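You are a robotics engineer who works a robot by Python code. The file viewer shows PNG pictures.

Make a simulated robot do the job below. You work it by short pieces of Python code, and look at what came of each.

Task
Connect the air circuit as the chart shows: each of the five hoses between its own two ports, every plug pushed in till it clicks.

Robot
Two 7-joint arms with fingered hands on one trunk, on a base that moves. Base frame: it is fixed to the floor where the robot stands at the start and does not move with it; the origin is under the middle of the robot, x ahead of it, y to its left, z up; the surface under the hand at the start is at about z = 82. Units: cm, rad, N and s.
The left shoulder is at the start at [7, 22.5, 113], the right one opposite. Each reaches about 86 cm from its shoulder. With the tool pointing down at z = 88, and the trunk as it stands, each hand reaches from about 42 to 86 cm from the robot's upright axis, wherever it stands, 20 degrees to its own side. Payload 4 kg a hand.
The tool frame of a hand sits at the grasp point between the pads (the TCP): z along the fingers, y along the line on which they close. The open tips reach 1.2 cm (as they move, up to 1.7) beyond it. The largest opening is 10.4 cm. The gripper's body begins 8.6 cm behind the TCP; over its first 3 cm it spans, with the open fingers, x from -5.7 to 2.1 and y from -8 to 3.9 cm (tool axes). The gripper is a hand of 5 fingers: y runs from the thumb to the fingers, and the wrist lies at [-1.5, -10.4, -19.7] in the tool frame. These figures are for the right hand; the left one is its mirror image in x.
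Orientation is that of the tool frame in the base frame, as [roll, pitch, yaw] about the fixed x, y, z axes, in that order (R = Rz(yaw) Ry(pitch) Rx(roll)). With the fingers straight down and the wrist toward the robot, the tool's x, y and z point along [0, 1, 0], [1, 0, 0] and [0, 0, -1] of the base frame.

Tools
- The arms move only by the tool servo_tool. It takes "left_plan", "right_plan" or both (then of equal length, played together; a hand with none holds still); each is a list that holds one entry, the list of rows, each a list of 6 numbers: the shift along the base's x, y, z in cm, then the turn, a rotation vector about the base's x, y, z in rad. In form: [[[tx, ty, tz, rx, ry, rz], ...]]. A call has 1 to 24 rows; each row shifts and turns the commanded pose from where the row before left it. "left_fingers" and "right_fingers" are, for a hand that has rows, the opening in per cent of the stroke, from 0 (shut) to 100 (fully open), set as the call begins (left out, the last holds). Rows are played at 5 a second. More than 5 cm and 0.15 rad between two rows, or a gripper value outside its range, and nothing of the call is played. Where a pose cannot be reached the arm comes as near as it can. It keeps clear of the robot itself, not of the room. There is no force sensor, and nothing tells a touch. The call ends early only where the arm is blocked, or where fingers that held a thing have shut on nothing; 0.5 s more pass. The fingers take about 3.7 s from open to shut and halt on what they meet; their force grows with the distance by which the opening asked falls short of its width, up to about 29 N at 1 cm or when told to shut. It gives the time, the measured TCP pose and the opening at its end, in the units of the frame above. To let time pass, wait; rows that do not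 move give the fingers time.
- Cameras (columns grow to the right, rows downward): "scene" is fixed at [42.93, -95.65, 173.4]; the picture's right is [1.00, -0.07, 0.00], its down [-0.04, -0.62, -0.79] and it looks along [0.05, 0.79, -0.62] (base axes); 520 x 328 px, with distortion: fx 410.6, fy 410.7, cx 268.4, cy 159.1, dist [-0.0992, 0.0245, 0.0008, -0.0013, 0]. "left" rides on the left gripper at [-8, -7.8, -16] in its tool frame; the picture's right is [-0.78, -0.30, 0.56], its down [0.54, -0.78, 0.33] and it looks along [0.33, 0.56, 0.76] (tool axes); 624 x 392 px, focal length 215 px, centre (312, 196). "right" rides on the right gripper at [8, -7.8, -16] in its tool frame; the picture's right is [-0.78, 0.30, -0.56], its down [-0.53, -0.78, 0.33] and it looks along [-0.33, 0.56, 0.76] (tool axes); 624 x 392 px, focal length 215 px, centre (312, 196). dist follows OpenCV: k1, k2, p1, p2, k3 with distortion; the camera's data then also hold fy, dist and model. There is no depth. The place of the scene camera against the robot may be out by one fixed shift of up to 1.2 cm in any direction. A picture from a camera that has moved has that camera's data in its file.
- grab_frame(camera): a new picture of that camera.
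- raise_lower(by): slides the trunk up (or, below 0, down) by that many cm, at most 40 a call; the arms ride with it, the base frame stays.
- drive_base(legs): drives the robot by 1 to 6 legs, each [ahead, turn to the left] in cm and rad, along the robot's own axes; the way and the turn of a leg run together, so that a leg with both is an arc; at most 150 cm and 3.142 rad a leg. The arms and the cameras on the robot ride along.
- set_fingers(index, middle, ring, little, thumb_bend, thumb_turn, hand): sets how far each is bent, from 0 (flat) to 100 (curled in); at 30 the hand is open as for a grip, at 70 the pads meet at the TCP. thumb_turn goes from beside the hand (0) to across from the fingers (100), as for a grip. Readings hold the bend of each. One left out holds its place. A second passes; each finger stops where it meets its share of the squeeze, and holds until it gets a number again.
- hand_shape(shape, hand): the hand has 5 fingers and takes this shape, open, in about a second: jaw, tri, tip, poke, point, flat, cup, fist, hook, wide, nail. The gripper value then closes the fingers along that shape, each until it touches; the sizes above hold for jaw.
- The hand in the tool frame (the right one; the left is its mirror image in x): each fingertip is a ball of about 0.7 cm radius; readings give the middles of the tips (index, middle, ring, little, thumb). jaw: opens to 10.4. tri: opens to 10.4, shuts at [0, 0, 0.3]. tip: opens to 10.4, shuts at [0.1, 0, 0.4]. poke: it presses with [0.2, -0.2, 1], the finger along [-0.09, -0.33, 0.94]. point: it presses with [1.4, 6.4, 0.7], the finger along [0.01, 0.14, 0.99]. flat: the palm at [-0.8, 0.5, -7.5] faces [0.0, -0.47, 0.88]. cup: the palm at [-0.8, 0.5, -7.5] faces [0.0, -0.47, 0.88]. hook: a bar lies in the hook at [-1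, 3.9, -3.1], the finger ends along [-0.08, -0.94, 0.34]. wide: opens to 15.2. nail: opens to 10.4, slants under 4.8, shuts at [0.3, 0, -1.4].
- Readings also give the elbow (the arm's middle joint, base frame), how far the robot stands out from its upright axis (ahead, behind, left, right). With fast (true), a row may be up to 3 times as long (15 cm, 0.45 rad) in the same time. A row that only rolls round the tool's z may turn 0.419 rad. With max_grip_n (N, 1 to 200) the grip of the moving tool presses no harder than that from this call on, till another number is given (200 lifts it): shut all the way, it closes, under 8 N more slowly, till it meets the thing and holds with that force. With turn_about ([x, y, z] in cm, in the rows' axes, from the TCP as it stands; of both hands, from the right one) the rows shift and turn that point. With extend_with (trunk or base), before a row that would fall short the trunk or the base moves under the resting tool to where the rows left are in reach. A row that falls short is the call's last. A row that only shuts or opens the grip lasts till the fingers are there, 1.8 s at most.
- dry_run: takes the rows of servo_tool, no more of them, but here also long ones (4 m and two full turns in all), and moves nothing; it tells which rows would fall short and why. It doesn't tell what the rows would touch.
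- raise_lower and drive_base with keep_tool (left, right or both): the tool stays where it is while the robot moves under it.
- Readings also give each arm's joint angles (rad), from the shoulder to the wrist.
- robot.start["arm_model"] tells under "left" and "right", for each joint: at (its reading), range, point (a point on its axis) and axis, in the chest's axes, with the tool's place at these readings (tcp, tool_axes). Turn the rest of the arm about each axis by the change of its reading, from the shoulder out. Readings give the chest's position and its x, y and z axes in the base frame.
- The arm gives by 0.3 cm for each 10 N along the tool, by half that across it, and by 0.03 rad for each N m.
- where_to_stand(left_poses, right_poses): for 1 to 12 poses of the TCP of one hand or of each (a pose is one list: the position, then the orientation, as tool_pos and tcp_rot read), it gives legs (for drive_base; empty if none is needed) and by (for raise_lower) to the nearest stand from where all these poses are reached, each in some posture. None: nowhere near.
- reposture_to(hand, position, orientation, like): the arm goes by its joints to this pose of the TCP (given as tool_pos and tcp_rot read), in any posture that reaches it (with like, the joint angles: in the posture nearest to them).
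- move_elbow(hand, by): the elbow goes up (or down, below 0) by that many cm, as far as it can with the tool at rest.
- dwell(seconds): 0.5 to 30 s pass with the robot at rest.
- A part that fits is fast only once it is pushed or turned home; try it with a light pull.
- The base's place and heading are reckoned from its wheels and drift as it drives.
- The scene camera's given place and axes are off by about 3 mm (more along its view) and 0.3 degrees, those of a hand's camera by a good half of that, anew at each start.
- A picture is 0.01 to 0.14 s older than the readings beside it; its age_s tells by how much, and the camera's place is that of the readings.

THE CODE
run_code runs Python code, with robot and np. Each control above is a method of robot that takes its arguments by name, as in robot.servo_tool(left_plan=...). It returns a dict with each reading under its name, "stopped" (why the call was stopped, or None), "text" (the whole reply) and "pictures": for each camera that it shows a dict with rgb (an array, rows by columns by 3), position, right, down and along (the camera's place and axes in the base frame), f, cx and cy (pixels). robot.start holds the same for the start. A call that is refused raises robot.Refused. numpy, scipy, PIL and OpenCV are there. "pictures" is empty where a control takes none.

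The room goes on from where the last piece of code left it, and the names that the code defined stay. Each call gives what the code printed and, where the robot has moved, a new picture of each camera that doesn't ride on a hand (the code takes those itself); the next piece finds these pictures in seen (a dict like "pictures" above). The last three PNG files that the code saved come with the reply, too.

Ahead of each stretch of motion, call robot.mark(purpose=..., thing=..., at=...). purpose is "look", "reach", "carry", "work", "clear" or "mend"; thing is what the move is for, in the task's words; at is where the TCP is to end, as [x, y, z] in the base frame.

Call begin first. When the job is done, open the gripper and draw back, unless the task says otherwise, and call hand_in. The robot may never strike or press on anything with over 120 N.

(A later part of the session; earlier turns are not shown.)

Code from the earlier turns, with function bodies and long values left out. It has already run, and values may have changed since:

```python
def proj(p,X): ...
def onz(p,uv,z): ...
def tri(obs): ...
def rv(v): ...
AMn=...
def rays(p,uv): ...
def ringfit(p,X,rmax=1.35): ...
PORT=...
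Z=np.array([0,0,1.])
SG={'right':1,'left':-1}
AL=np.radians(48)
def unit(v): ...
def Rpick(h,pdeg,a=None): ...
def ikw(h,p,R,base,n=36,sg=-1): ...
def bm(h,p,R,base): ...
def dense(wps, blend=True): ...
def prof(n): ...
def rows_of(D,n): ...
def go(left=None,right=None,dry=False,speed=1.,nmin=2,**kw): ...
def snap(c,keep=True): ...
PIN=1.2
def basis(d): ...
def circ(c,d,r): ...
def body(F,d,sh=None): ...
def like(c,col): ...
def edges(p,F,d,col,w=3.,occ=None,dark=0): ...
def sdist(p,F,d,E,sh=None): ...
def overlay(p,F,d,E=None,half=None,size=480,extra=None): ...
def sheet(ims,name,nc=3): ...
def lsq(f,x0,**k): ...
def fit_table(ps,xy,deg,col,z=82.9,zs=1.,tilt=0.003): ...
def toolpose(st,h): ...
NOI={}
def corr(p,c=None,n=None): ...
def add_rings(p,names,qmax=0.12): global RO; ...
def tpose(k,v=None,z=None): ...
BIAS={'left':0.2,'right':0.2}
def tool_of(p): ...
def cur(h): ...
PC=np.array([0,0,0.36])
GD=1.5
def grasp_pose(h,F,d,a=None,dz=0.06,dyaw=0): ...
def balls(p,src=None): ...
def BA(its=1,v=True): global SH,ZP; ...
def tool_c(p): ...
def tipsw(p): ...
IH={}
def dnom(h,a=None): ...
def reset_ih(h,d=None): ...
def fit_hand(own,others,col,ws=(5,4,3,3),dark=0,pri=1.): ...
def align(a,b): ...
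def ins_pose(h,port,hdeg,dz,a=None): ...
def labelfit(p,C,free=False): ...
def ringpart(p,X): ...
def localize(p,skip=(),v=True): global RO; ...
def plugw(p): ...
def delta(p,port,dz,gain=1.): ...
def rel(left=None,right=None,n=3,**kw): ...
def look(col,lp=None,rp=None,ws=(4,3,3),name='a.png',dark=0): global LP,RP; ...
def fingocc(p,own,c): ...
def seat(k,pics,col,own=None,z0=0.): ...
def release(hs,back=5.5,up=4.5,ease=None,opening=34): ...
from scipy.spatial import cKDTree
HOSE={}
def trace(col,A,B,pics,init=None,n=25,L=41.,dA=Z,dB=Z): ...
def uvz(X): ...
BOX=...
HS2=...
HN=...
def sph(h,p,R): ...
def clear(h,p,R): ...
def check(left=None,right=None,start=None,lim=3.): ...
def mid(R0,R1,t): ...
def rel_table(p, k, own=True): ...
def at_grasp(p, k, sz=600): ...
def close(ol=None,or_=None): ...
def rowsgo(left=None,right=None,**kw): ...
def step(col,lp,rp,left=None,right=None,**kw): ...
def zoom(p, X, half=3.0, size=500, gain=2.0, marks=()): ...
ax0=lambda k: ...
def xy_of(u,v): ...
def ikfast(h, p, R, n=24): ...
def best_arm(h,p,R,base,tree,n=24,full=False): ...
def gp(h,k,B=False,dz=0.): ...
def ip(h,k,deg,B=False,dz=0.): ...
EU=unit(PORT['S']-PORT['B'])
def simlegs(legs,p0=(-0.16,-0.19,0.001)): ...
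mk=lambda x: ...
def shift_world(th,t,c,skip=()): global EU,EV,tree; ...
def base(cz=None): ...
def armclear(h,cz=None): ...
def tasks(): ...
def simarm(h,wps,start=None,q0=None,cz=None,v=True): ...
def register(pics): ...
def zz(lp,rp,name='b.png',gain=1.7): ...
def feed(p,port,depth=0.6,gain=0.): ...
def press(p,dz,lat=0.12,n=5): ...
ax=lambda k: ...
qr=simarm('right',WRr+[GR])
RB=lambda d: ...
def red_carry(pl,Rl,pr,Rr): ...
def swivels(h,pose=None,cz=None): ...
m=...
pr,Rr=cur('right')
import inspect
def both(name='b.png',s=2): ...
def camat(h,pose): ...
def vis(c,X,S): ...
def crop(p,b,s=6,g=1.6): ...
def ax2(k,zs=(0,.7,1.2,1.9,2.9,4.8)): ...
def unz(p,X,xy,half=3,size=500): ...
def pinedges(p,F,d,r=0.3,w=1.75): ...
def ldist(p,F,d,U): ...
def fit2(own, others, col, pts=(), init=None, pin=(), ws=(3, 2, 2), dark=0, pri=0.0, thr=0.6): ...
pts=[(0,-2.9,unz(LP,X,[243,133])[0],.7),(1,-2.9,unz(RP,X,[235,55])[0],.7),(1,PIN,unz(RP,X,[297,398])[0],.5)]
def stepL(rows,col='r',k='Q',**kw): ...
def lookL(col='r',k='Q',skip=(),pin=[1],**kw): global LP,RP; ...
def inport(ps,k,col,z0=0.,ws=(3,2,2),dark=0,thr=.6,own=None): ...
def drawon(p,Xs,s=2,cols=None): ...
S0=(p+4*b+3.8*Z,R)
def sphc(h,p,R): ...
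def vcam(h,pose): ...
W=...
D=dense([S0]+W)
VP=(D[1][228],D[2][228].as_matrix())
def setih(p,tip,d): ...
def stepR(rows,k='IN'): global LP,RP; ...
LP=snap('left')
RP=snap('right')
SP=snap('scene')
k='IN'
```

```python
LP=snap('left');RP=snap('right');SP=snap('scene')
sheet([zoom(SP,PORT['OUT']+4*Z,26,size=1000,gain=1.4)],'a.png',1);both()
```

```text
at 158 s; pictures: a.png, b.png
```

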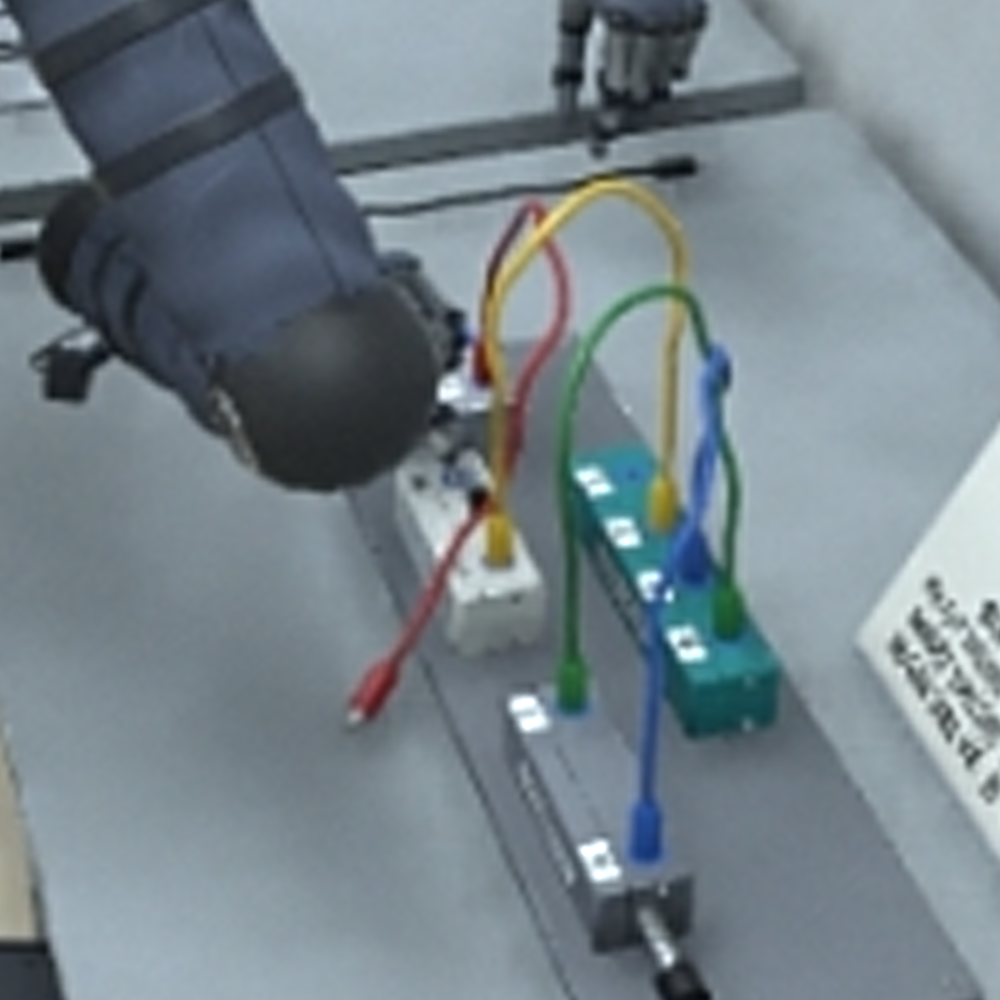

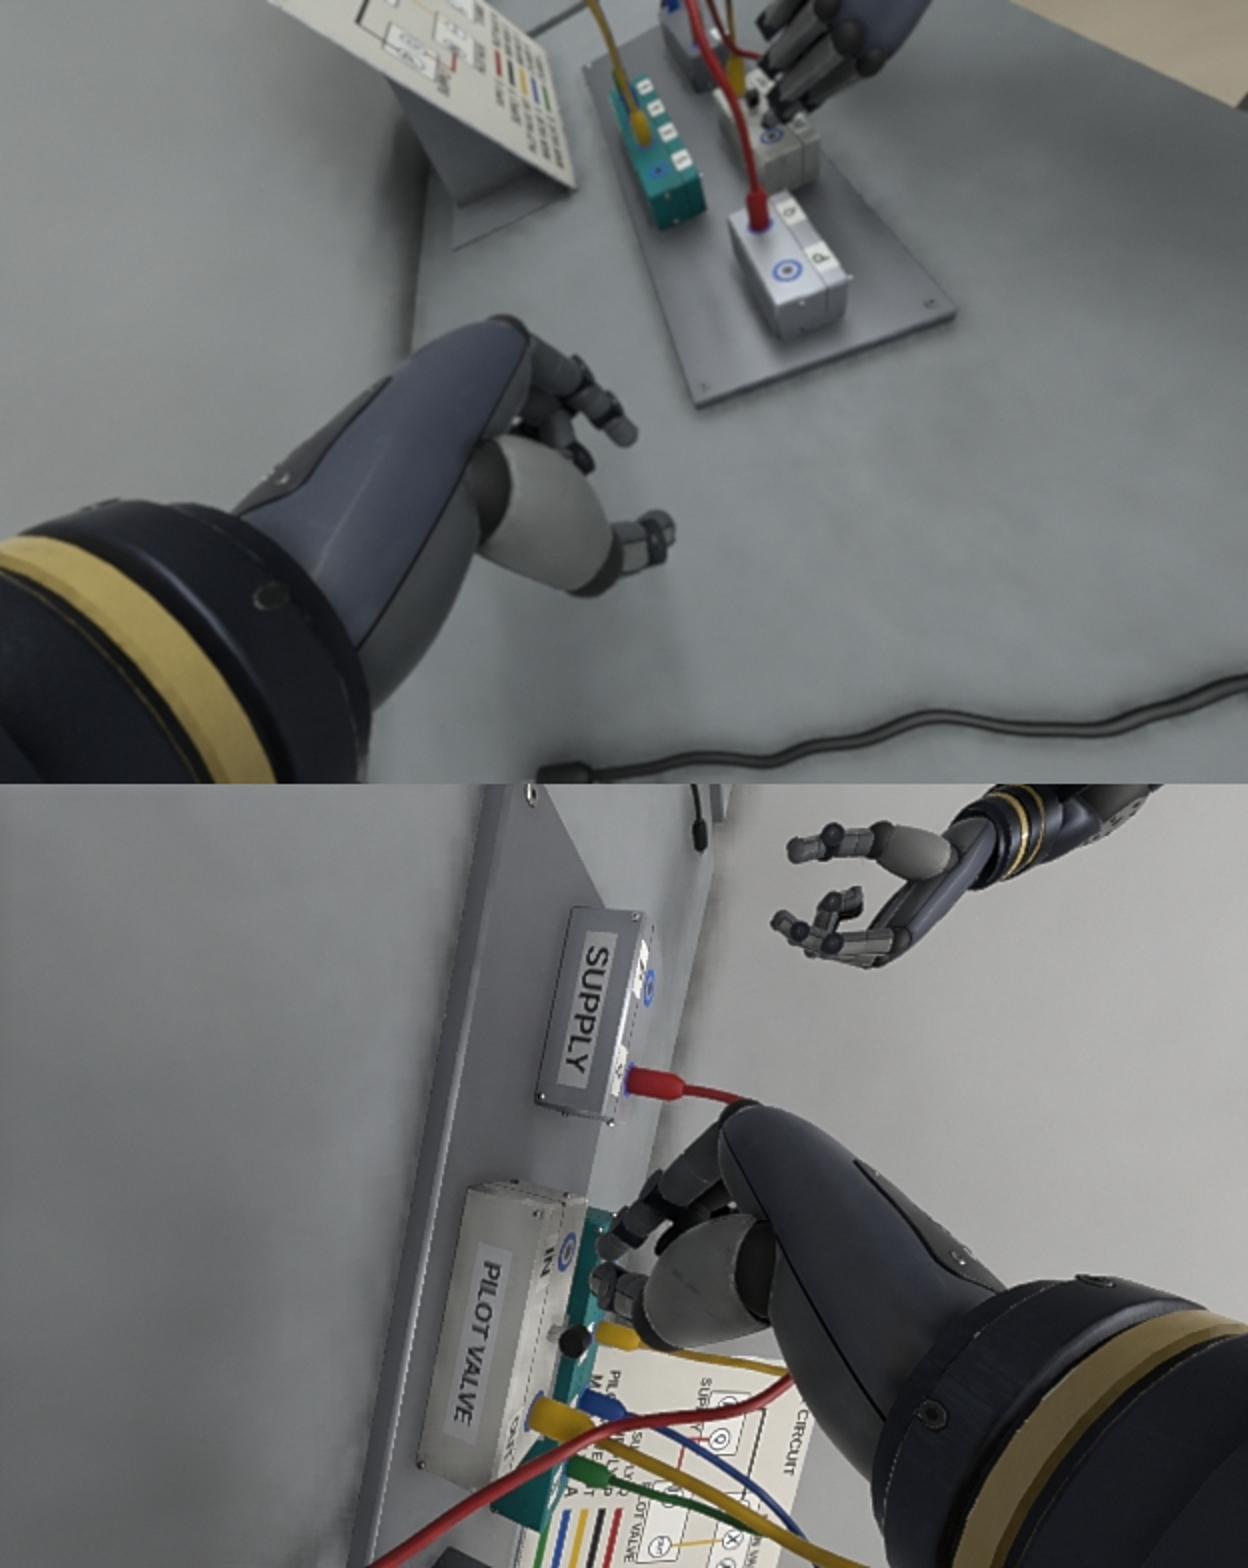

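```python
X0=PORT['OUT']+4*Z;qs=corr(SP)
uv=unz(SP,X0,[[350,727],[361,711],[391,661],[418,612],[447,562],[478,515]],26,1000)
print(uv)
for z in [82.4,83,84]: print(z,onz(qs,uv[:1],z))
# hose in the right picture
Rr=RP['rgb'].astype(float);m=like(Rr,'r')>.35;pts=[]
for u in range(190,392,4):
    v=np.where(m[285:,u])[0]
    if len(v)>1 and np.ptp(v)<14: pts.append([u,285+v.mean()])
pts=np.array(pts);qr=corr(RP);rr=rays(qr,pts)
def tri(c1,r1,c2,r2):
    A=np.c_[r1,-r2];s=np.linalg.lstsq(A,c2-c1,rcond=None)[0];a,b=c1+s[0]*r1,c2+s[1]*r2;return (a+b)/2,np.linalg.norm(a-b)
for u in uv:
    rs=rays(qs,[u])[0];T=[tri(qs['position'],rs,qr['position'],r) for r in rr];j=int(np.argmin([t[1] for t in T]));print(u.round(1),pts[j],T[j][0].round(1),round(T[j][1],2))
sheet([zoom(SP,[38,15,84],6,size=600,gain=1.4,marks=ax('OUT')),zoom(SP,PORT['OUT']+2*Z,6,size=600,gain=1.4,marks=ax('OUT'))],'a.png',2)
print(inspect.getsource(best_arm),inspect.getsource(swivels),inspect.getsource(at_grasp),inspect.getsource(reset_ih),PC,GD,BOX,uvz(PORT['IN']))
```

```text
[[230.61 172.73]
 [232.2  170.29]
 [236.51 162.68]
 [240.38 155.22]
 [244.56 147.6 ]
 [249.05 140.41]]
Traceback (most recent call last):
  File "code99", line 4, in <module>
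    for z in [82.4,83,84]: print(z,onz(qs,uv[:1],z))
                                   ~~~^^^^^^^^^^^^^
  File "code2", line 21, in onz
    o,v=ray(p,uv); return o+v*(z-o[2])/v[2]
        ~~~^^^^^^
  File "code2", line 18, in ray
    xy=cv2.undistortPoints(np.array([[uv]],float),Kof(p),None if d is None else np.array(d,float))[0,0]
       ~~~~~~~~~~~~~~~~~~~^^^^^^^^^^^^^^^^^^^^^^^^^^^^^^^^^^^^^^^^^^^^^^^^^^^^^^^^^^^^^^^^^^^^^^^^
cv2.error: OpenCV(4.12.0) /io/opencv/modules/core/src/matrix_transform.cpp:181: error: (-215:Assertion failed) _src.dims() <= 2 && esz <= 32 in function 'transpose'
at 158 s; pictures: none, as the robot has not moved
```

```python
for z in [82.4,83,84]: print(z,onz(qs,uv[0],z))
Rr=RP['rgb'].astype(float);m=like(Rr,'r')>.35;pts=[]
for u in range(190,392,2):
    v=np.where(m[285:,u])[0]
    if len(v)>1 and np.ptp(v)<14: pts.append([u,285+v.mean()])
pts=np.array(pts);qr=corr(RP);rr=rays(qr,pts)
def tri(c1,r1,c2,r2):
    A=np.c_[r1,-r2];s=np.linalg.lstsq(A,c2-c1,rcond=None)[0];a,b=c1+s[0]*r1,c2+s[1]*r2;return (a+b)/2,np.linalg.norm(a-b)
for u in uv:
    rs=rays(qs,[u])[0];T=[tri(qs['position'],rs,qr['position'],r) for r in rr];j=int(np.argmin([t[1] for t in T]));print(u.round(1),pts[j],T[j][0].round(1),round(T[j][1],2))
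sheet([zoom(SP,[38,15,84],6,size=600,gain=1.4,marks=ax('OUT')),zoom(SP,PORT['OUT']+2*Z,6,size=600,gain=1.4,marks=ax('OUT'))],'a.png',2)
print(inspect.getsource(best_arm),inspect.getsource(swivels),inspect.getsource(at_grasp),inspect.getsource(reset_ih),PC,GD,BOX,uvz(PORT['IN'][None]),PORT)
```

```text
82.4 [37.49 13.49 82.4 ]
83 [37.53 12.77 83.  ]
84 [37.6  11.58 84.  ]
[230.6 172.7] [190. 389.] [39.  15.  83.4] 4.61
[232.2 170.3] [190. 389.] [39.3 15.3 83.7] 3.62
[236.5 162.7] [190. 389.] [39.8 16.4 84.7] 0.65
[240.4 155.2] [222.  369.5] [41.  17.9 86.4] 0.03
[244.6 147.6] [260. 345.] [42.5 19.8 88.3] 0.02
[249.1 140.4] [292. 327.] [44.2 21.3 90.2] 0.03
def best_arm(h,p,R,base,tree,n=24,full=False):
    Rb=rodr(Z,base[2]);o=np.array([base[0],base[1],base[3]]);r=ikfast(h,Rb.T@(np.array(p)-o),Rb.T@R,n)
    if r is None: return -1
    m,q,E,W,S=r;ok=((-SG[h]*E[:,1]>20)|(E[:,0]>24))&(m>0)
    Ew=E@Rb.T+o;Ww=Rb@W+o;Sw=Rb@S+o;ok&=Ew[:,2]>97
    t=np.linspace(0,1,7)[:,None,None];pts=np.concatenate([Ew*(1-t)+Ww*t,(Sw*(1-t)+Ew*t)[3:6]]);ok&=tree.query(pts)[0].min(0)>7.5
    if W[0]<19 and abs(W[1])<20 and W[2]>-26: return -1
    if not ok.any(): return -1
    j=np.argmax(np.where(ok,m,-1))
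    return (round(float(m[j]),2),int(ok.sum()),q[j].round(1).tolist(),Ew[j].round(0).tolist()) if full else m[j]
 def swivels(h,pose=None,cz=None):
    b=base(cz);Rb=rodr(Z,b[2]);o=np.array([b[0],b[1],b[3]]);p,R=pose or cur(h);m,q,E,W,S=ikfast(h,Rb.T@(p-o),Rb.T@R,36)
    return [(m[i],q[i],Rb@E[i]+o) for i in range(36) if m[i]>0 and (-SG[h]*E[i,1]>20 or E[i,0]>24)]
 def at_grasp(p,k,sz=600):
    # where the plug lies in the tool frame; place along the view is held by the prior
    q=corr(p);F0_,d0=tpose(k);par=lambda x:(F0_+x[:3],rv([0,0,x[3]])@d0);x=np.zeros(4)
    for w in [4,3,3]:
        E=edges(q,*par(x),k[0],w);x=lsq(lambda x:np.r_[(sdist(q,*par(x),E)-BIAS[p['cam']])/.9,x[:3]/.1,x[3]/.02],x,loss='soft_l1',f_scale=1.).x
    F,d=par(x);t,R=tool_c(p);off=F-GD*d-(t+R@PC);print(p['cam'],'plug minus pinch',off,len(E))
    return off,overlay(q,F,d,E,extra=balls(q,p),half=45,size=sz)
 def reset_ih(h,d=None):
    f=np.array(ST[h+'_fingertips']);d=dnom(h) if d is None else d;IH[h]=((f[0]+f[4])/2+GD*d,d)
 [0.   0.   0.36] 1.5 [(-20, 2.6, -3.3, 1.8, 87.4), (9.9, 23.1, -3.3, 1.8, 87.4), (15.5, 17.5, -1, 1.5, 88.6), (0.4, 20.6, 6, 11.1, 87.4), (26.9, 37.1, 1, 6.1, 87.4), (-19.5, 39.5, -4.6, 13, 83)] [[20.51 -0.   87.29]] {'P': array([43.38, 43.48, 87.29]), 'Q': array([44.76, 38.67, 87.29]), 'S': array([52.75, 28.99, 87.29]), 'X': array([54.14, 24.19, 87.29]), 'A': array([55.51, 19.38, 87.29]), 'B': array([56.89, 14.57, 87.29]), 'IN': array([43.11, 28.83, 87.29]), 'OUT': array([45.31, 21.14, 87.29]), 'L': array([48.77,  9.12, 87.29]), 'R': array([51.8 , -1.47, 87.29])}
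at 158 s; pictures: a.png
```

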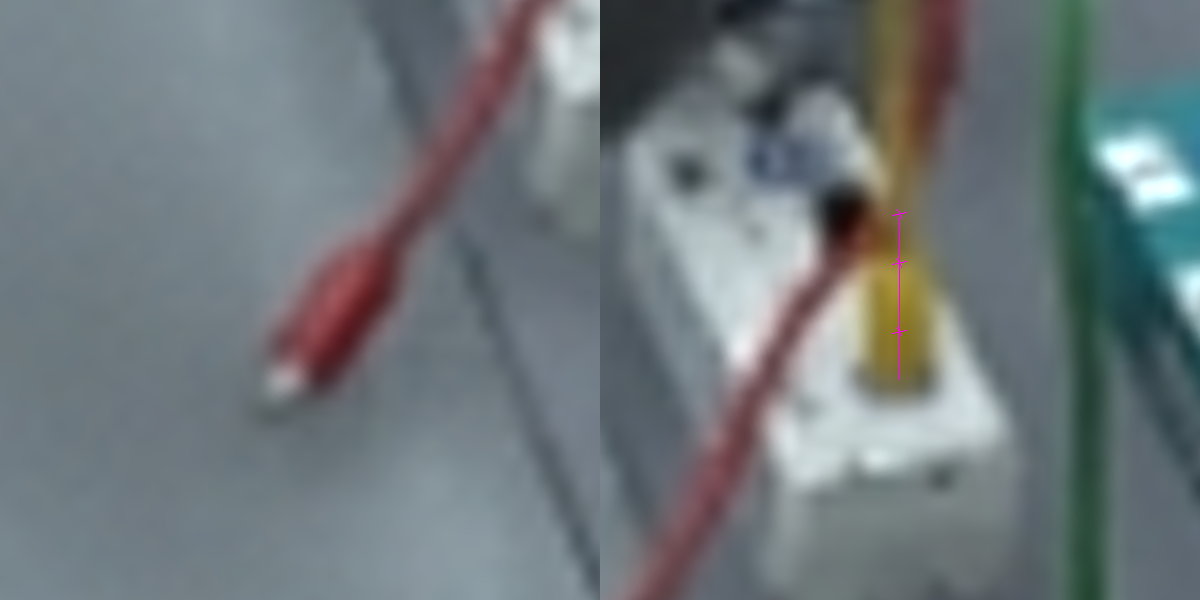

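```python
tipR=np.array([37.55,13.5,82.4]);dRr=unit(tipR-[39.65,16.15,84.6]);print(dRr,np.degrees(np.arctan2(dRr[1],dRr[0])),np.degrees(np.arcsin(dRr[2])))
ini=np.array([PORT['Q']+3*Z,[45,38.5,95],[46,36,100],[47.5,31,102],[48.5,26,100],[46.5,23,94],[44.2,21.3,90.2],[41,17.9,86.4],tipR-4.2*dRr]);l=np.r_[0,np.cumsum(np.linalg.norm(np.diff(ini,axis=0),axis=1))]
ini=np.c_[[np.interp(np.linspace(0,l[-1],25),l,ini[:,i]) for i in range(3)]].T
Xr=trace('r',ini[0],ini[-1],[LP,SP],init=ini,dB=-dRr,L=40.)
HOSE['r']=Xr;tree=cKDTree(np.concatenate(list(HOSE.values())))
def gfree(h,tip,d,a=None,roll=0.,gd=1.55,deep=0.):
    a=AL if a is None else a;R=Rpick(h,np.degrees(np.arctan2(d[1],d[0])),a+np.arcsin(d[2]));R=rv(d*np.radians(roll))@R
    n=unit(R[:,2]-(R[:,2]@d)*d);return tip-(PIN+gd)*d-R@PC+deep*n,R
p0,R0=cur('right')
for roll in [-25,0,25]:
    G=gfree('right',tipR,dRr,roll=roll);Hh=(G[0]-5*G[1][:,2],G[1])
    W=[(p0+[-4,0.5,2.5],mid(R0,G[1],.12)),(np.array([36.5,23,92.]),mid(R0,G[1],.6)),Hh]
    print('roll',roll,G[0].round(1),G[1][:,2].round(2),camat('right',G).round(0));check(W+[G],None,lim=3.5);q=simarm('right',W+[G])
    for h in [0,20,40]:
        I=ip('right','IN',h,False,0.);W2=[(G[0]+[-1.5,1.5,5],mid(G[1],I[1],.12)),(np.array([38,23,94.]),mid(G[1],I[1],.6)),(I[0]+5*Z,I[1]),I]
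        print('   h',h,camat('right',I).round(0));check(None,W2,start={'right':G},lim=3.);simarm('right',W2,start=G,q0=q)
```

```text
[-0.52 -0.66 -0.55] -128.39516450324606 -33.050320559531606
r len 41.1 res 0.32 [[44.8, 38.7, 90.3], [45.0, 37.7, 93.5], [46.0, 36.4, 96.4], [47.3, 35.3, 99.4], [47.6, 32.9, 101.6], [48.0, 29.7, 101.9], [48.3, 26.8, 100.2], [47.5, 24.7, 97.6], [46.3, 23.1, 94.8], [45.1, 21.6, 91.9], [43.5, 19.7, 89.5], [41.8, 17.7, 87.2], [39.7, 16.3, 84.7]]
roll -25 [39.1 15.3 84.2] [-0.4  -0.05 -0.91] [ 42.  27. 100.]
clear: left table 0.1 itip @1.00; left box -0.9 pip4 @1.00; left hose y -1.3 palm @0.92; left hose r -0.5 pip4 @0.94; both hands -5.6 palm/flange @0.72
right arm-hose 8.4 @0.98 el [ 27.  -9. 114.] | end el [ 27.  -9. 114.] q [-0.23  0.71 -0.68  2.03  0.09 -1.58  1.56] | min elbow z 110 margin 0.11 err 0.000
   h 0 [ 38.  37. 106.]
clear: right table 0.1 itip @0.00; right box -0.1 itip @1.00; right hose y 2.7 flange @0.00; right hose r 0.5 itip @0.04
right arm-hose 8.5 @0.00 el [ 27.  -9. 114.] | end el [ 17.  11. 107.] q [-0.21  0.   -0.77  1.65 -1.01 -1.88  2.89] | min elbow z 107 margin 0.08 err 0.000
   h 20 [ 36.  35. 106.]
clear: right table 0.1 itip @0.00; right box -0.1 itip @1.00; right hose y 2.1 ipip @0.80; right hose r 0.5 itip @0.06
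right arm-hose 8.5 @0.00 el [ 27.  -9. 114.] | end el [ 17.   5. 108.] q [-0.29  0.18 -0.84  1.8  -1.02 -1.66  2.74] | min elbow z 108 margin 0.21 err 0.000
   h 40 [ 34.  32. 106.]
clear: right table 0.1 itip @0.00; right box 0.1 idip @0.00; right hose y 0.8 ipip @0.76; right hose r 0.4 itip @0.06
right arm-hose 8.5 @0.00 el [ 27.  -9. 114.] | end el [ 17.  -1. 110.] q [-0.37  0.35 -0.83  1.91 -1.   -1.36  2.6 ] | min elbow z 110 margin 0.17 err 0.000
roll 0 [39.  15.4 84.2] [-0.16 -0.2  -0.97] [40. 30. 98.]
clear: left table 1.0 itip @1.00; left box -0.9 pip4 @1.00; left hose y -1.0 mcp4 @0.96; left hose r -0.6 mcp4 @1.00; both hands -6.4 palm/flange @0.76
right arm-hose 12.7 @1.00 el [ 22.  -4. 110.] | end el [ 22.  -4. 110.] q [-0.27  0.48 -0.73  1.94 -0.4  -1.84  1.75] | min elbow z 109 margin 0.05 err 0.000
   h 0 [ 38.  37. 106.]
clear: right table 1.0 itip @0.00; right box -0.1 itip @1.00; right hose r 1.2 itip @0.04
right arm-hose 12.7 @0.00 el [ 22.  -4. 110.] | end el [ 18.  11. 107.] q [-0.2   0.02 -0.79  1.65 -0.99 -1.89  2.9 ] | min elbow z 107 margin 0.05 err 0.000
   h 20 [ 36.  35. 106.]
clear: right table 1.0 itip @0.00; right box -0.1 itip @1.00; right hose y 2.2 ipip @0.94; right hose r 1.1 itip @0.04
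right arm-hose 12.7 @0.00 el [ 22.  -4. 110.] | end el [ 18.   4. 108.] q [-0.26  0.2  -0.88  1.8  -0.99 -1.69  2.76] | min elbow z 108 margin 0.09 err 0.000
   h 40 [ 34.  32. 106.]
clear: right table 1.0 itip @0.00; right box 0.2 itip @1.00; right hose y 1.0 ipip @0.78; right hose r 0.6 ipip @0.94
right arm-hose 12.7 @0.00 el [ 22.  -4. 110.] | end el [ 19.  -2. 110.] q [-0.33  0.39 -0.89  1.91 -0.97 -1.41  2.64] | min elbow z 110 margin 0.12 err 0.000
roll 25 [39.  15.5 84.2] [ 0.04 -0.4  -0.91] [40. 32. 94.]
clear: left table 0.1 ttip @1.00; left box -0.7 pip4 @1.00; left hose y 0.5 mcp4 @1.00; left hose r -0.8 pip4 @0.98; both hands -7.5 flange/flange @0.88
right arm-hose 15.8 @0.00 el [ 38.  -1. 113.] | end el [ 17.   4. 108.] q [-0.29  0.2  -0.66  1.69 -0.87 -1.96  1.9 ] | min elbow z 108 margin 0.03 err 0.000
   h 0 [ 38.  37. 106.]
clear: right table 0.1 ttip @0.00; right box -0.1 itip @1.00; right hose r 1.2 ttip @0.00
right arm-hose 16.3 @0.00 el [ 17.   4. 108.] | end el [ 19.  10. 107.] q [-0.17  0.04 -0.83  1.65 -0.95 -1.93  2.92] | min elbow z 107 margin 0.03 err 0.000
   h 20 [ 36.  35. 106.]
clear: right table 0.1 ttip @0.00; right box -0.1 itip @1.00; right hose y 2.2 ipip @0.94; right hose r 1.2 ttip @0.00
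right arm-hose 16.3 @0.00 el [ 17.   4. 108.] | end el [ 22.   3. 107.] q [-0.16  0.28 -1.01  1.8  -0.88 -1.79  2.84] | min elbow z 107 margin 0.04 err 0.000
   h 40 [ 34.  32. 106.]
clear: right table 0.1 ttip @0.00; right box 0.2 itip @1.00; right hose y 1.2 ipip @0.80; right hose r 0.6 ipip @0.94
right arm-hose 16.3 @0.00 el [ 17.   4. 108.] | end el [ 23.  -3. 110.] q [-0.2   0.47 -1.05  1.91 -0.88 -1.54  2.73] | min elbow z 108 margin 0.04 err 0.000
at 158 s; pictures: none, as the robot has not moved
```

```python
BOX[2]=(15.7,17.3,-.8,1.2,89.2)
print(AMn['right']['rng'].T)
G=gfree('right',tipR,dRr,roll=-15);Hh=(G[0]-5.5*G[1][:,2],G[1])
W=[(p0+[-3,0.,3],mid(R0,G[1],.08)),(np.array([37.5,22,92.5]),mid(R0,G[1],.5)),Hh]
check(None,W+[G],lim=4);q=simarm('right',W+[G]);go(None,W,dry=True)
I=ip('right','IN',25,False,0.);W2=[(G[0]+[-1.,1.5,5],mid(G[1],I[1],.12)),(np.array([38.5,23,94.]),mid(G[1],I[1],.6)),(I[0]+5*Z,I[1]),I]
check(None,W2,start={'right':G},lim=3.);simarm('right',W2,start=G,q0=q)
```

```text
[[-1.15 -0.4  -2.57  0.03 -2.86 -2.01 -3.  ]
 [ 2.97  2.57  2.57  2.51  2.86  2.01  3.  ]]
clear: right table 0.5 itip @1.00; right box 0.7 idip @1.00; right hose y 0.3 ipip @0.66; right hose r 1.1 itip @0.74
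right arm-hose 9.9 @0.98 el [ 26.  -7. 113.] | end el [ 25.  -7. 113.] q [-0.23  0.64 -0.73  2.02 -0.1  -1.69  1.67] | min elbow z 111 margin 0.09 err 0.000
16 every row is in reach
right fingertips at the last pose, as now bent (base frame): [[41.4, 15.6, 88.9], [41.7, 15.7, 94.3], [40.9, 14.5, 95.6], [40.6, 13.7, 96.4], [40.0, 16.1, 89.6]]
clear: right table 0.5 itip @0.00; right box -0.2 idip @1.00; right hose y 1.7 ipip @0.78; right hose r 0.8 itip @0.06
right arm-hose 10.0 @0.00 el [ 25.  -7. 113.] | end el [ 18.   3. 108.] q [-0.28  0.25 -0.88  1.83 -0.99 -1.62  2.73] | min elbow z 108 margin 0.21 err 0.000
at 158 s; pictures: scene
```

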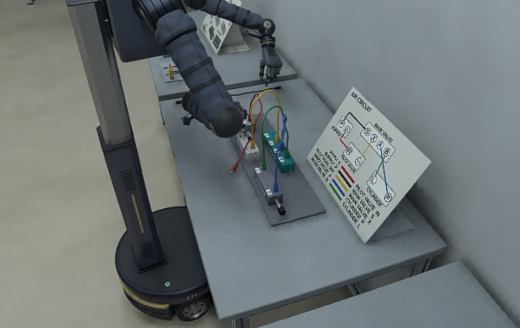

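```python
Hh=(G[0]-5.5*unit(G[1][:,2]+.5*G[1][:,0]),G[1])
W=[(p0+[-3.5,0.,3],mid(R0,G[1],.08)),(np.array([35.5,21.5,92.5]),mid(R0,G[1],.5)),Hh]
print(Hh[0]);check(None,W,lim=4);check(None,[G],start={'right':Hh},lim=4);q=simarm('right',W+[G])
c=[min(v[0] for k,v in clear('right',D_[1][i],D_[2][i].as_matrix()).items() if k.startswith('hose')) for D_ in [dense([cur('right')]+W)] for i in range(0,400,8)]
if min(c)>1.3:
    robot.mark(purpose='mend',thing='red hose: the plug that slipped from the fingers',at=[float(x) for x in G[0]])
    go(None,W,right_fingers=31)
    RP=localize(snap('right'),skip=('Q',));LP=snap('left');SP=snap('scene');both()
```

```text
[39.5  13.73 89.48]
clear: right box 1.1 itip @0.00; right hose g 3.8 ipip @1.00; right hose y 2.3 ipip @0.70; right hose r 2.6 itip @0.80
clear: right table 0.5 itip @1.00; right box 0.7 idip @1.00; right hose g 3.8 ipip @0.00; right hose y 3.2 flange @0.96; right hose r 1.4 itip @1.00
right arm-hose 10.0 @1.00 el [ 26.  -7. 113.] | end el [ 26.  -7. 113.] q [-0.22  0.65 -0.75  2.02 -0.08 -1.69  1.69] | min elbow z 111 margin 0.08 err 0.000
right err [ 0.08 -0.24  0.08] [-0.003, -0.006, 0.001]
right t 162.2 p [39.58 13.48 89.56] q [-0.45  0.51 -0.4   2.21 -0.22 -1.75  1.37] el [ 19.  -7. 112.] w 3.41 idx [0.04 2.32 0.38] th [ 0.   -2.5   0.23] chest [7.82, 30.0, 139.49]
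138 right shift [0.08 0.02 0.02] [-0.6   0.46 -0.39] S:lab:0.01 X:lab:0.09 A:lab:0.04 B:lab:0.06 IN:ring:0.04 L:lab:0.20
at 162 s; pictures: scene, b.png
```

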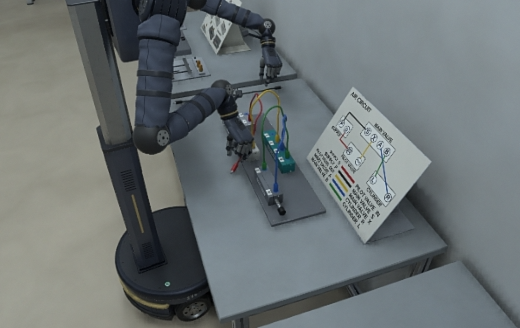

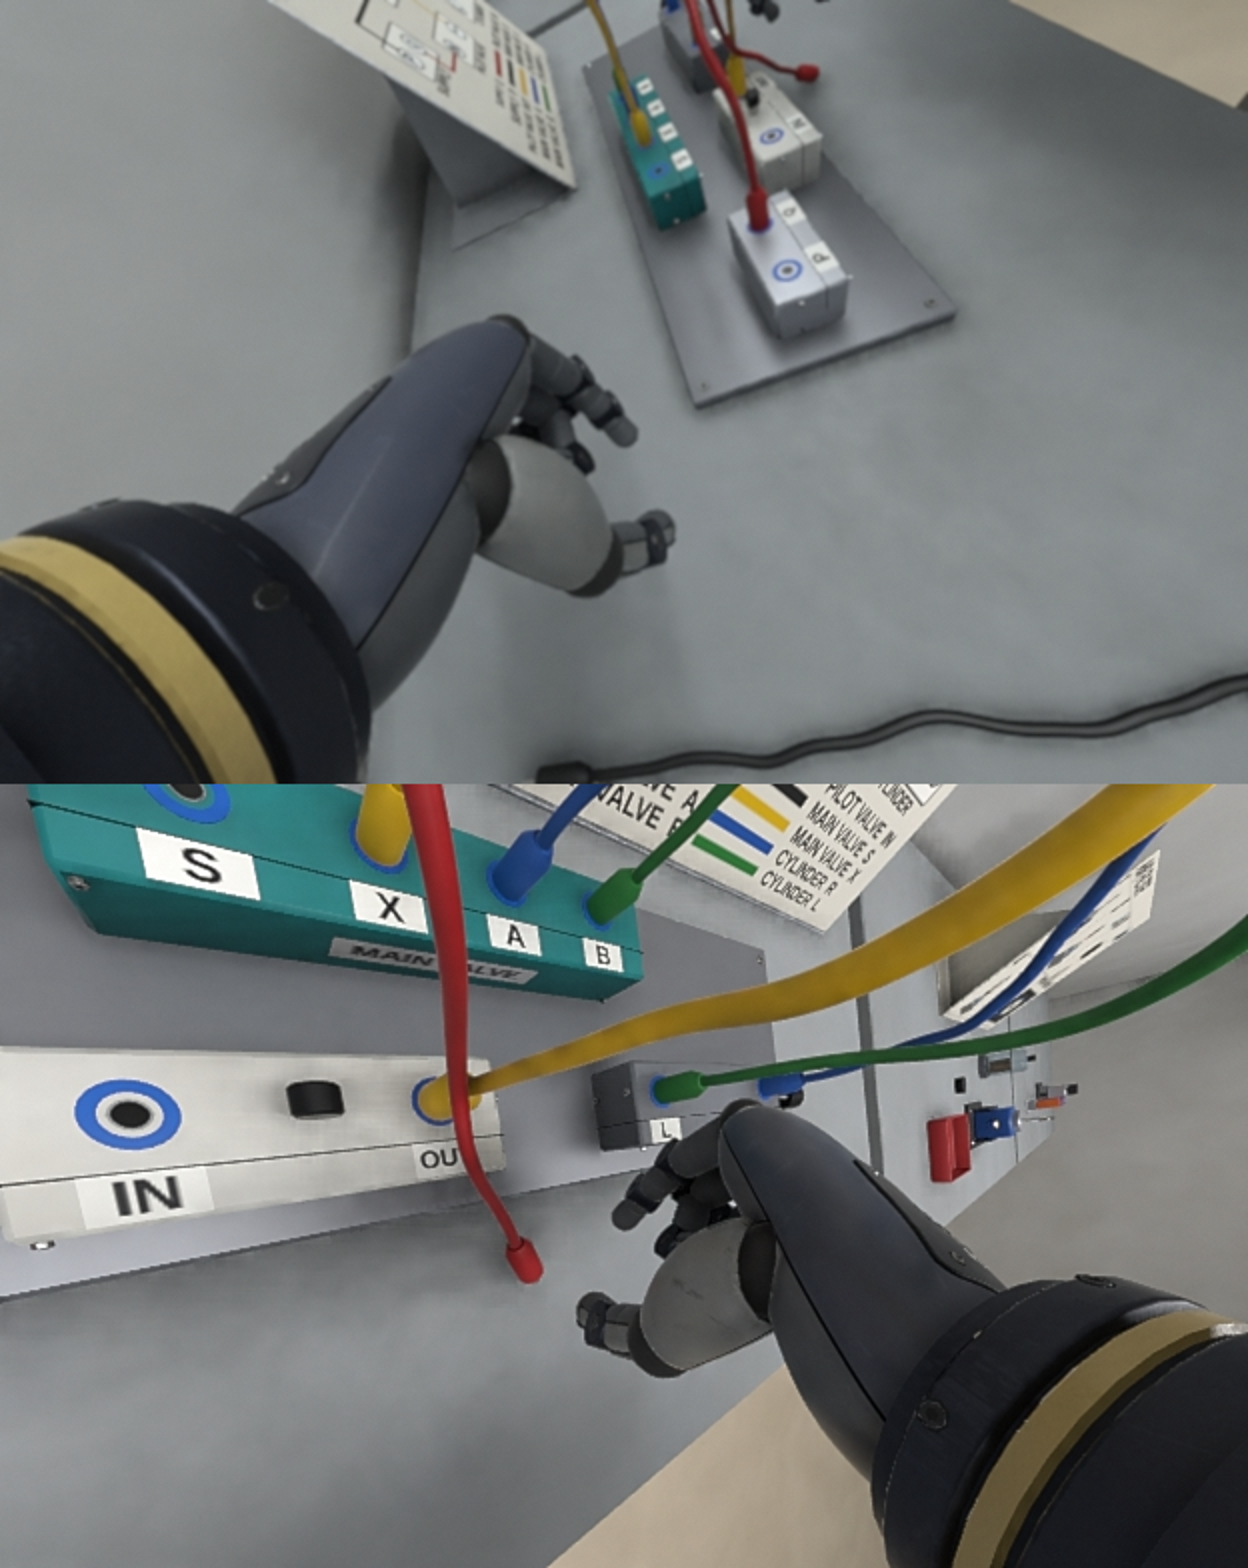

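```python
BIAS.setdefault('scene',0.)
def loc_plugs(p,items,rings=(),w=(2,1.5,1.5)):
    i=p['id'];NOI[i]=np.zeros(6);n=np.zeros(6)
    for ww in w:
        q=corr(p,None,n);Es=[edges(q,PORT[k],-Z,c,ww) for k,c in items];ob=[]
        for k in rings:
            g=ringfit(q,PORT[k])
            if g: ob.append((k,g[0]))
        def f(n):
            q=corr(p,None,n);return np.r_[np.concatenate([sdist(q,PORT[k],-Z,E)/.7 for (k,c),E in zip(items,Es)]+[(proj(q,PORT[k])[0]-u)/.15 for k,u in ob]),n[:3]/.1,n[3:]/.002]
        n=lsq(f,n,loss='soft_l1').x
    NOI[i]=n;print(p['cam'],n[:3],n[3:]*1000,[len(E) for E in Es],[k for k,u in ob]);return p
loc_plugs(SP,[('OUT','y'),('L','g'),('R','b'),('X','y')]);loc_plugs(LP,[('Q','r'),('OUT','y')],('IN','P'))
def fitfree(ps,col,tip,d0,ws=(4,3,2,2),zt=None):
    qs=[corr(p) for p in ps];a,b=basis(d0);F0=tip-PIN*d0;par=lambda x:(F0+x[:3],unit(d0+x[3]*a+x[4]*b));x=np.zeros(5)
    for w in ws:
        Es=[edges(q,*par(x),col,min(w,{'scene':1.75,'left':3,'right':9}[q['cam']])) for q in qs]
        def f(x):
            F,d=par(x);return np.r_[np.concatenate([(sdist(q,F,d,E)-BIAS[q['cam']])/.7 for q,E in zip(qs,Es)]),x[:3]/1,x[3:]/.1,0 if zt is None else ((F+PIN*d)[2]-zt)/.1]
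        s=lsq(f,x,loss='soft_l1',f_scale=.7);x=s.x
    F,d=par(x);print('tip',F+PIN*d,'mid',F-1.5*d,'hd %.1f pitch %.1f'%(np.degrees(np.arctan2(d[1],d[0])),np.degrees(np.arcsin(d[2]))),np.sqrt(np.diag(np.linalg.inv(s.jac.T@s.jac))),[(len(E),sdist(q,F,d,E).std().round(2)) for q,E in zip(qs,Es) if len(E)])
    return F+PIN*d,d,[overlay(q,F,d,E,size=600) for q,E in zip(qs,Es)]
t1,d1,ims=fitfree([RP,SP,LP],'r',tipR,dRr)
t1,d1,ims=fitfree([RP,SP,LP],'r',t1,d1,zt=82.3);sheet(ims,'a.png',3)
print(tool_c(RP)[0]-cur('right')[0])
```

```text
scene [ 0.01 -0.01  0.  ] [-0.55 -0.28  0.25] [6, 13, 5, 13] []
left [ 0.   -0.03  0.05] [ 0.87  0.53 -0.11] [32, 34] ['IN', 'P']
tip [37.45 13.24 82.19] mid [38.85 14.93 83.76] hd -129.6 pitch -35.5 [0.03 0.04 0.05 0.02 0.02] [(52, np.float64(0.12)), (20, np.float64(0.34)), (29, np.float64(0.12))]
tip [37.45 13.24 82.22] mid [38.86 14.94 83.77] hd -129.8 pitch -35.2 [0.03 0.04 0.05 0.02 0.02] [(52, np.float64(0.12)), (21, np.float64(0.34)), (29, np.float64(0.13))]
[0.09 0.02 0.01]
at 162 s; pictures: a.png
```

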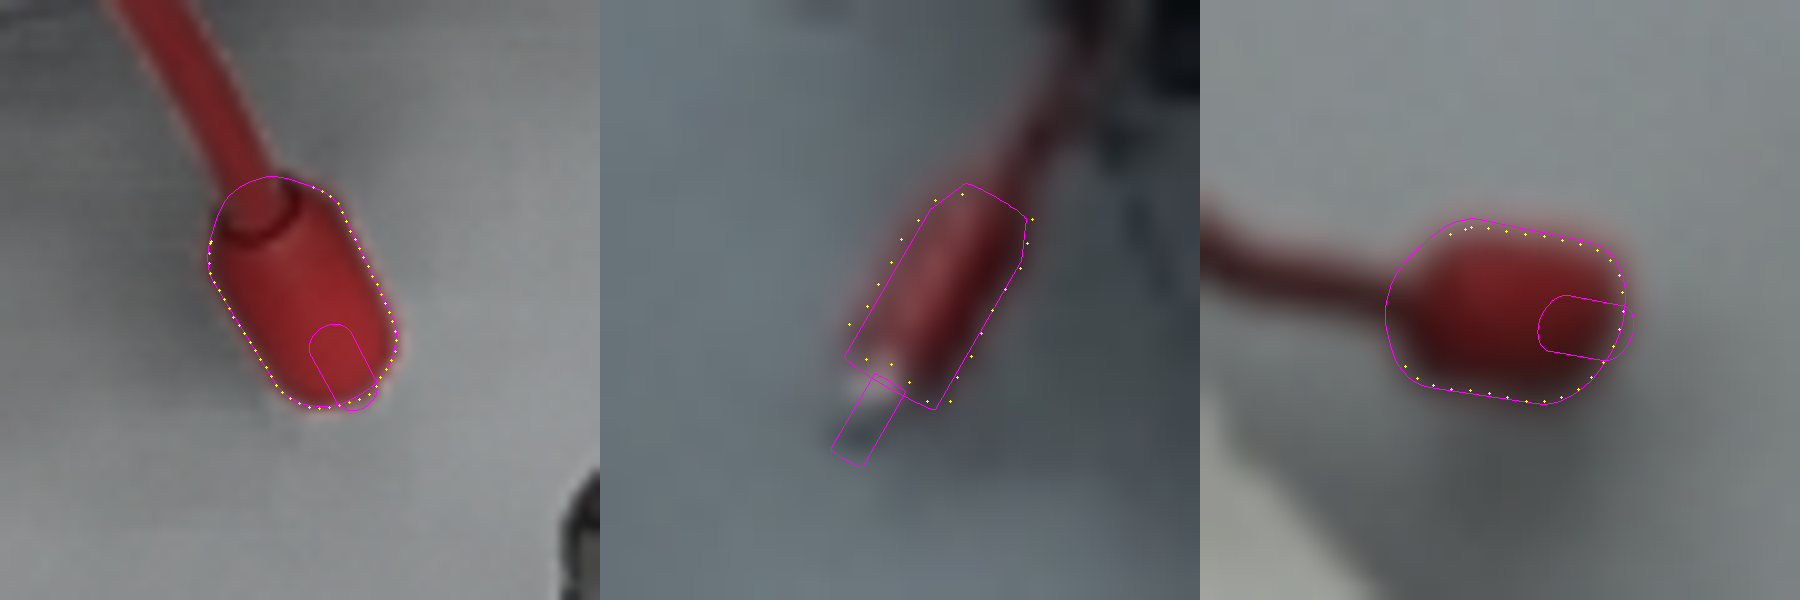

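```python
G=gfree('right',t1,d1,roll=-10,gd=1.55,deep=0.1);off=tool_c(RP)[0]-cur('right')[0];G=(G[0]-off,G[1])
check(None,[G],lim=4);simarm('right',[G])
go(None,[G],nmin=6)
RP=localize(snap('right'),skip=('Q',));l=snap('left');NOI[l['id']]=NOI[LP['id']];LP=l;s_=snap('scene');NOI[s_['id']]=NOI[SP['id']];SP=s_
F=t1-PIN*d1;t,R=tool_c(RP);print('plug mid in tool',R.T@(F-1.55*d1-t),'d',R.T@d1)
sheet([overlay(corr(p),F,d1,None,extra=[circ(q,unit(q-p['position']),.7) for q in tipsw(RP)],size=600,half=hf) for p,hf in [(RP,45),(SP,16),(LP,25)]],'a.png',3)
```

```text
clear: right table 0.5 itip @1.00; right box 0.9 idip @1.00; right hose g 3.6 ipip @0.00; right hose y 3.8 flange @0.30; right hose r 1.7 itip @1.00
right arm-hose 11.1 @0.63 el [ 18.  -5. 111.] | end el [ 17.  -4. 111.] q [-0.42  0.41 -0.48  2.01 -0.37 -1.64  1.51] | min elbow z 111 margin 0.25 err 0.000
right err [-0.04  0.12  0.  ] [0.002, 0.003, 0.001]
right t 163.9 p [38.87 15.16 84.07] q [-0.44  0.41 -0.47  2.02 -0.38 -1.63  1.5 ] el [ 17.  -4. 111.] w 3.41 idx [0.04 2.32 0.38] th [ 0.   -2.5   0.23] chest [7.83, 29.99, 139.49]
141 right shift [ 0.15 -0.16 -0.01] [-0.32 -0.67 -0.05] X:lab:0.09 A:lab:0.10 B:lab:0.07 IN:ring:0.04
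plug mid in tool [-0.03 -0.06  0.28] d [-0.67  0.    0.74]
at 164 s; pictures: scene, a.png
```

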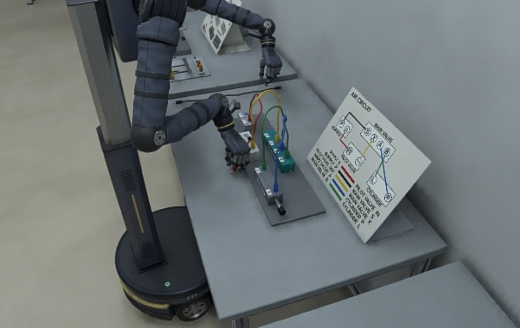

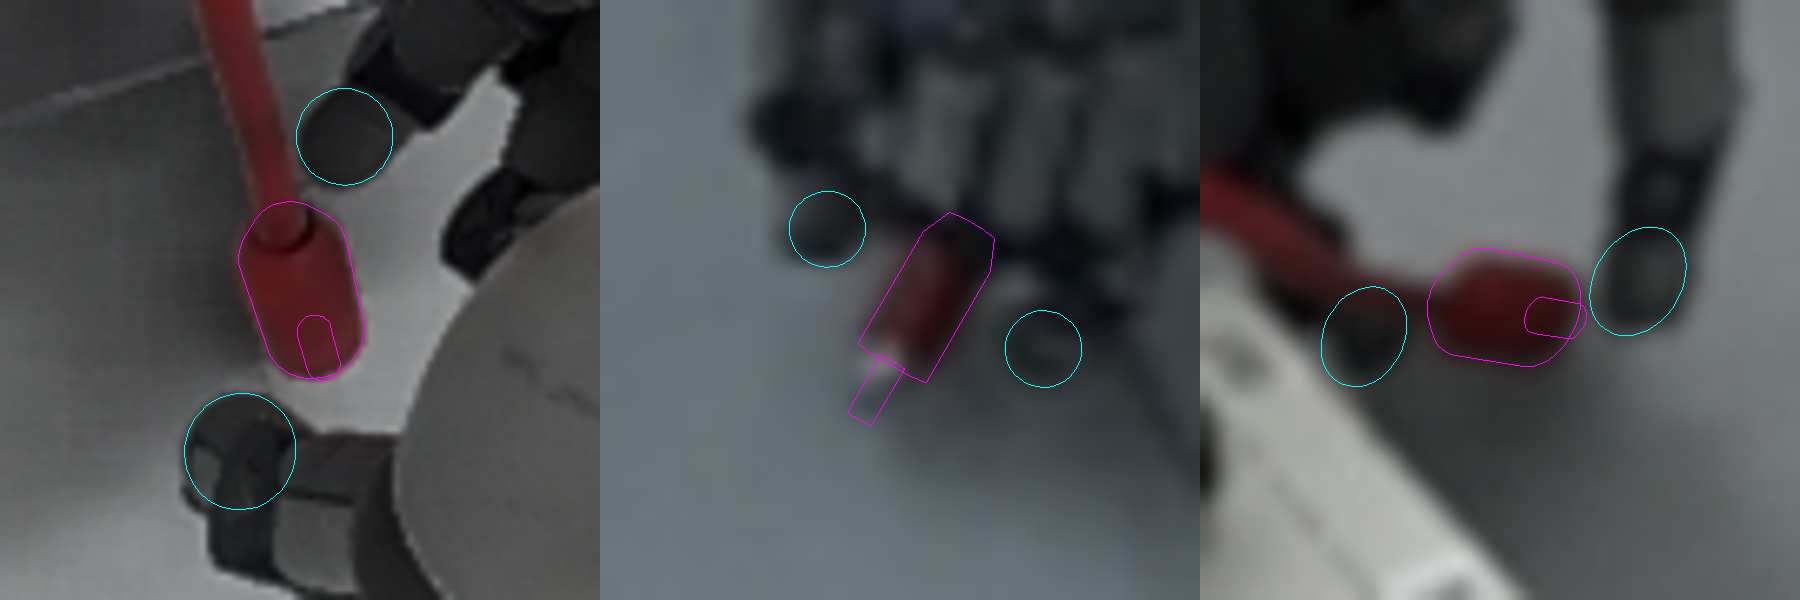

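```python
close(None,R@np.array([.74,0,.67])*0.06)
def resnap():
    global LP,RP,SP
    RP=localize(snap('right'),skip=('Q',));l=snap('left');NOI[l['id']]=NOI[LP['id']];LP=l;s_=snap('scene');NOI[s_['id']]=NOI[SP['id']];SP=s_
resnap()
t2,d2,ims=fitfree([RP,SP,LP],'r',t1,d1,ws=(3,2,2));t,R=tool_c(RP);F=t2-PIN*d2;print('plug mid in tool',R.T@(F-1.55*d2-t),'d',R.T@d2)
sheet([overlay(corr(p),F,d2,None,extra=[circ(q,unit(q-p['position']),.7) for q in tipsw(RP)],size=600,half=hf) for p,hf in [(RP,45),(SP,16),(LP,25)]],'a.png',3)
```

```text
right t 166.2 p [38.97 15.08 83.97] q [-0.44  0.41 -0.47  2.01 -0.38 -1.62  1.5 ] el [ 17.  -3. 111.] w 1.04 idx [0.07 0.95 0.44] th [-0.06 -1.39  0.27] chest [7.83, 29.99, 139.49]
144 right shift [ 0.07 -0.08 -0.06] [-0.71  0.19  0.59] X:lab:0.10 A:lab:0.08 B:lab:0.01 IN:ring:0.05
tip [37.31 13.12 82.11] mid [38.69 14.79 83.72] hd -129.7 pitch -36.7 [0.09 0.08 0.09 0.04 0.03] [(35, np.float64(0.3)), (12, np.float64(0.45)), (16, np.float64(0.25))]
plug mid in tool [-0.29 -0.15  0.25] d [-0.65  0.01  0.76]
at 166 s; pictures: scene, a.png
```

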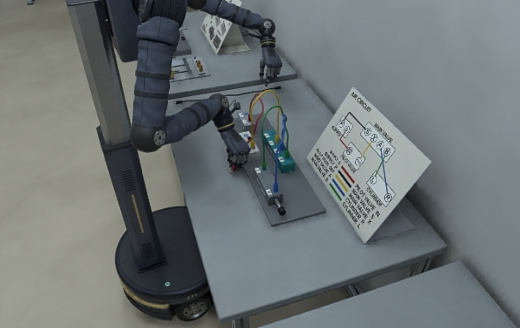

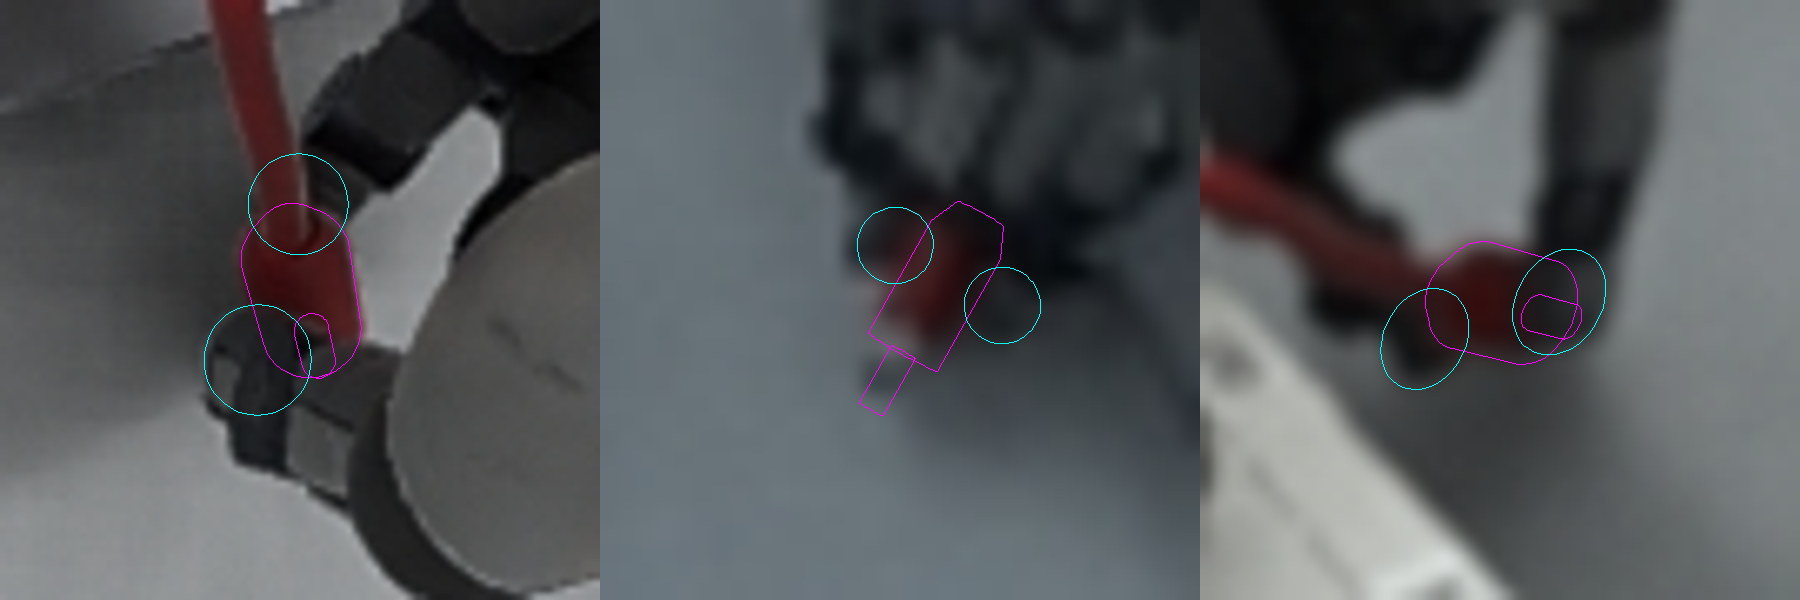

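```python
def knob(h,pose,w):
    S=HS2.copy();f=w/3.4
    for n,v in {'itip':(0.,.95,.4,.75),'idip':(.0,2.2,-1.1,.9),'ipip':(.2,3.4,-3.4,1.1),'ttip':(0,-1.3,.2,.8),'tip2':(0,-2.5,-1.8,1.)}.items(): j=HN.index(n);S[j]=np.array(v)*(1-f)+S[j]*f
    S[:,0]*=SG[h];c=S[:,:3]@pose[1].T+pose[0];dd=np.linalg.norm(c-((PORT['IN']+PORT['OUT'])/2+1.15*Z),axis=1)-S[:,3]-.8;return round(float(dd.min()),2),HN[dd.argmin()]
for h in [5,15,25]:
    I=ip('right','IN',h,False,0.);print(h,knob('right',I,0),knob('right',I,1.7),knob('right',I,3.4))
pg,Rg=cur('right');I=ip('right','IN',15,False,0.)
W2=[(pg+[-1.,1.5,4.5],mid(Rg,I[1],.12)),(np.array([38.5,23,93.]),mid(Rg,I[1],.6)),(I[0]+[-.3,0,4.2],I[1])]
check(None,W2,lim=3.);simarm('right',W2+[I]);go(None,W2,dry=True)
robot.mark(purpose='mend',thing='red plug, back over pilot valve IN',at=[float(x) for x in W2[-1][0]])
go(None,W2,speed=0.7);resnap()
F,d,ims=fit_hand(RP,[LP,SP],'r',(4,3,2,2));sheet(ims,'a.png',3);both()
```

```text
5 (0.96, 'idip') (0.62, 'idip') (0.07, 'itip')
15 (0.7, 'idip') (0.27, 'idip') (0.03, 'idip')
25 (0.52, 'idip') (0.06, 'idip') (-0.21, 'idip')
clear: right table 0.4 itip @0.00; right box 0.8 idip @0.00; right hose y 2.6 idip @0.86; right hose r 1.0 itip @0.06
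right arm-hose 11.2 @0.00 el [ 17.  -4. 111.] | end el [ 11.   9. 109.] q [-0.41 -0.01 -0.64  1.76 -1.19 -1.53  2.68] | min elbow z 109 margin 0.31 err 0.000
11 every row is in reach
right fingertips at the last pose, as now bent (base frame): [[43.4, 27.9, 93.0], [38.5, 28.0, 96.9], [36.7, 27.8, 96.3], [35.5, 27.6, 95.9], [42.5, 30.2, 93.0]]
right err [-0.04  0.19  0.13] [0.001, 0.004, 0.003]
right t 169.7 p [42.77 29.02 93.32] q [-0.44 -0.01 -0.67  1.92 -1.21 -1.59  2.57] el [ 11.   8. 109.] w 1.0 idx [0.07 0.95 0.44] th [ 0.13 -1.38  0.38] chest [7.83, 30.01, 139.48]
147 right shift [ 0.05 -0.15 -0.04] [-0.05  0.41  0.39] Q:lab:0.02 S:ring:0.06 S:lab:0.08 X:lab:0.07 B:lab:0.05 L:lab:0.10 R:lab:0.22
right tip [42.8  29.21 89.94] d [-0.101, 0.156, -0.983] | tool F [-1.34 -0.12  1.69] tip [-2.18 -0.33  2.52] a 44.9 side -10.1 gd 1.88 off [-0.13  0.42 -0.03] [(30, 0.44), (8, 0.21)]
at 170 s; pictures: scene, a.png, b.png
```

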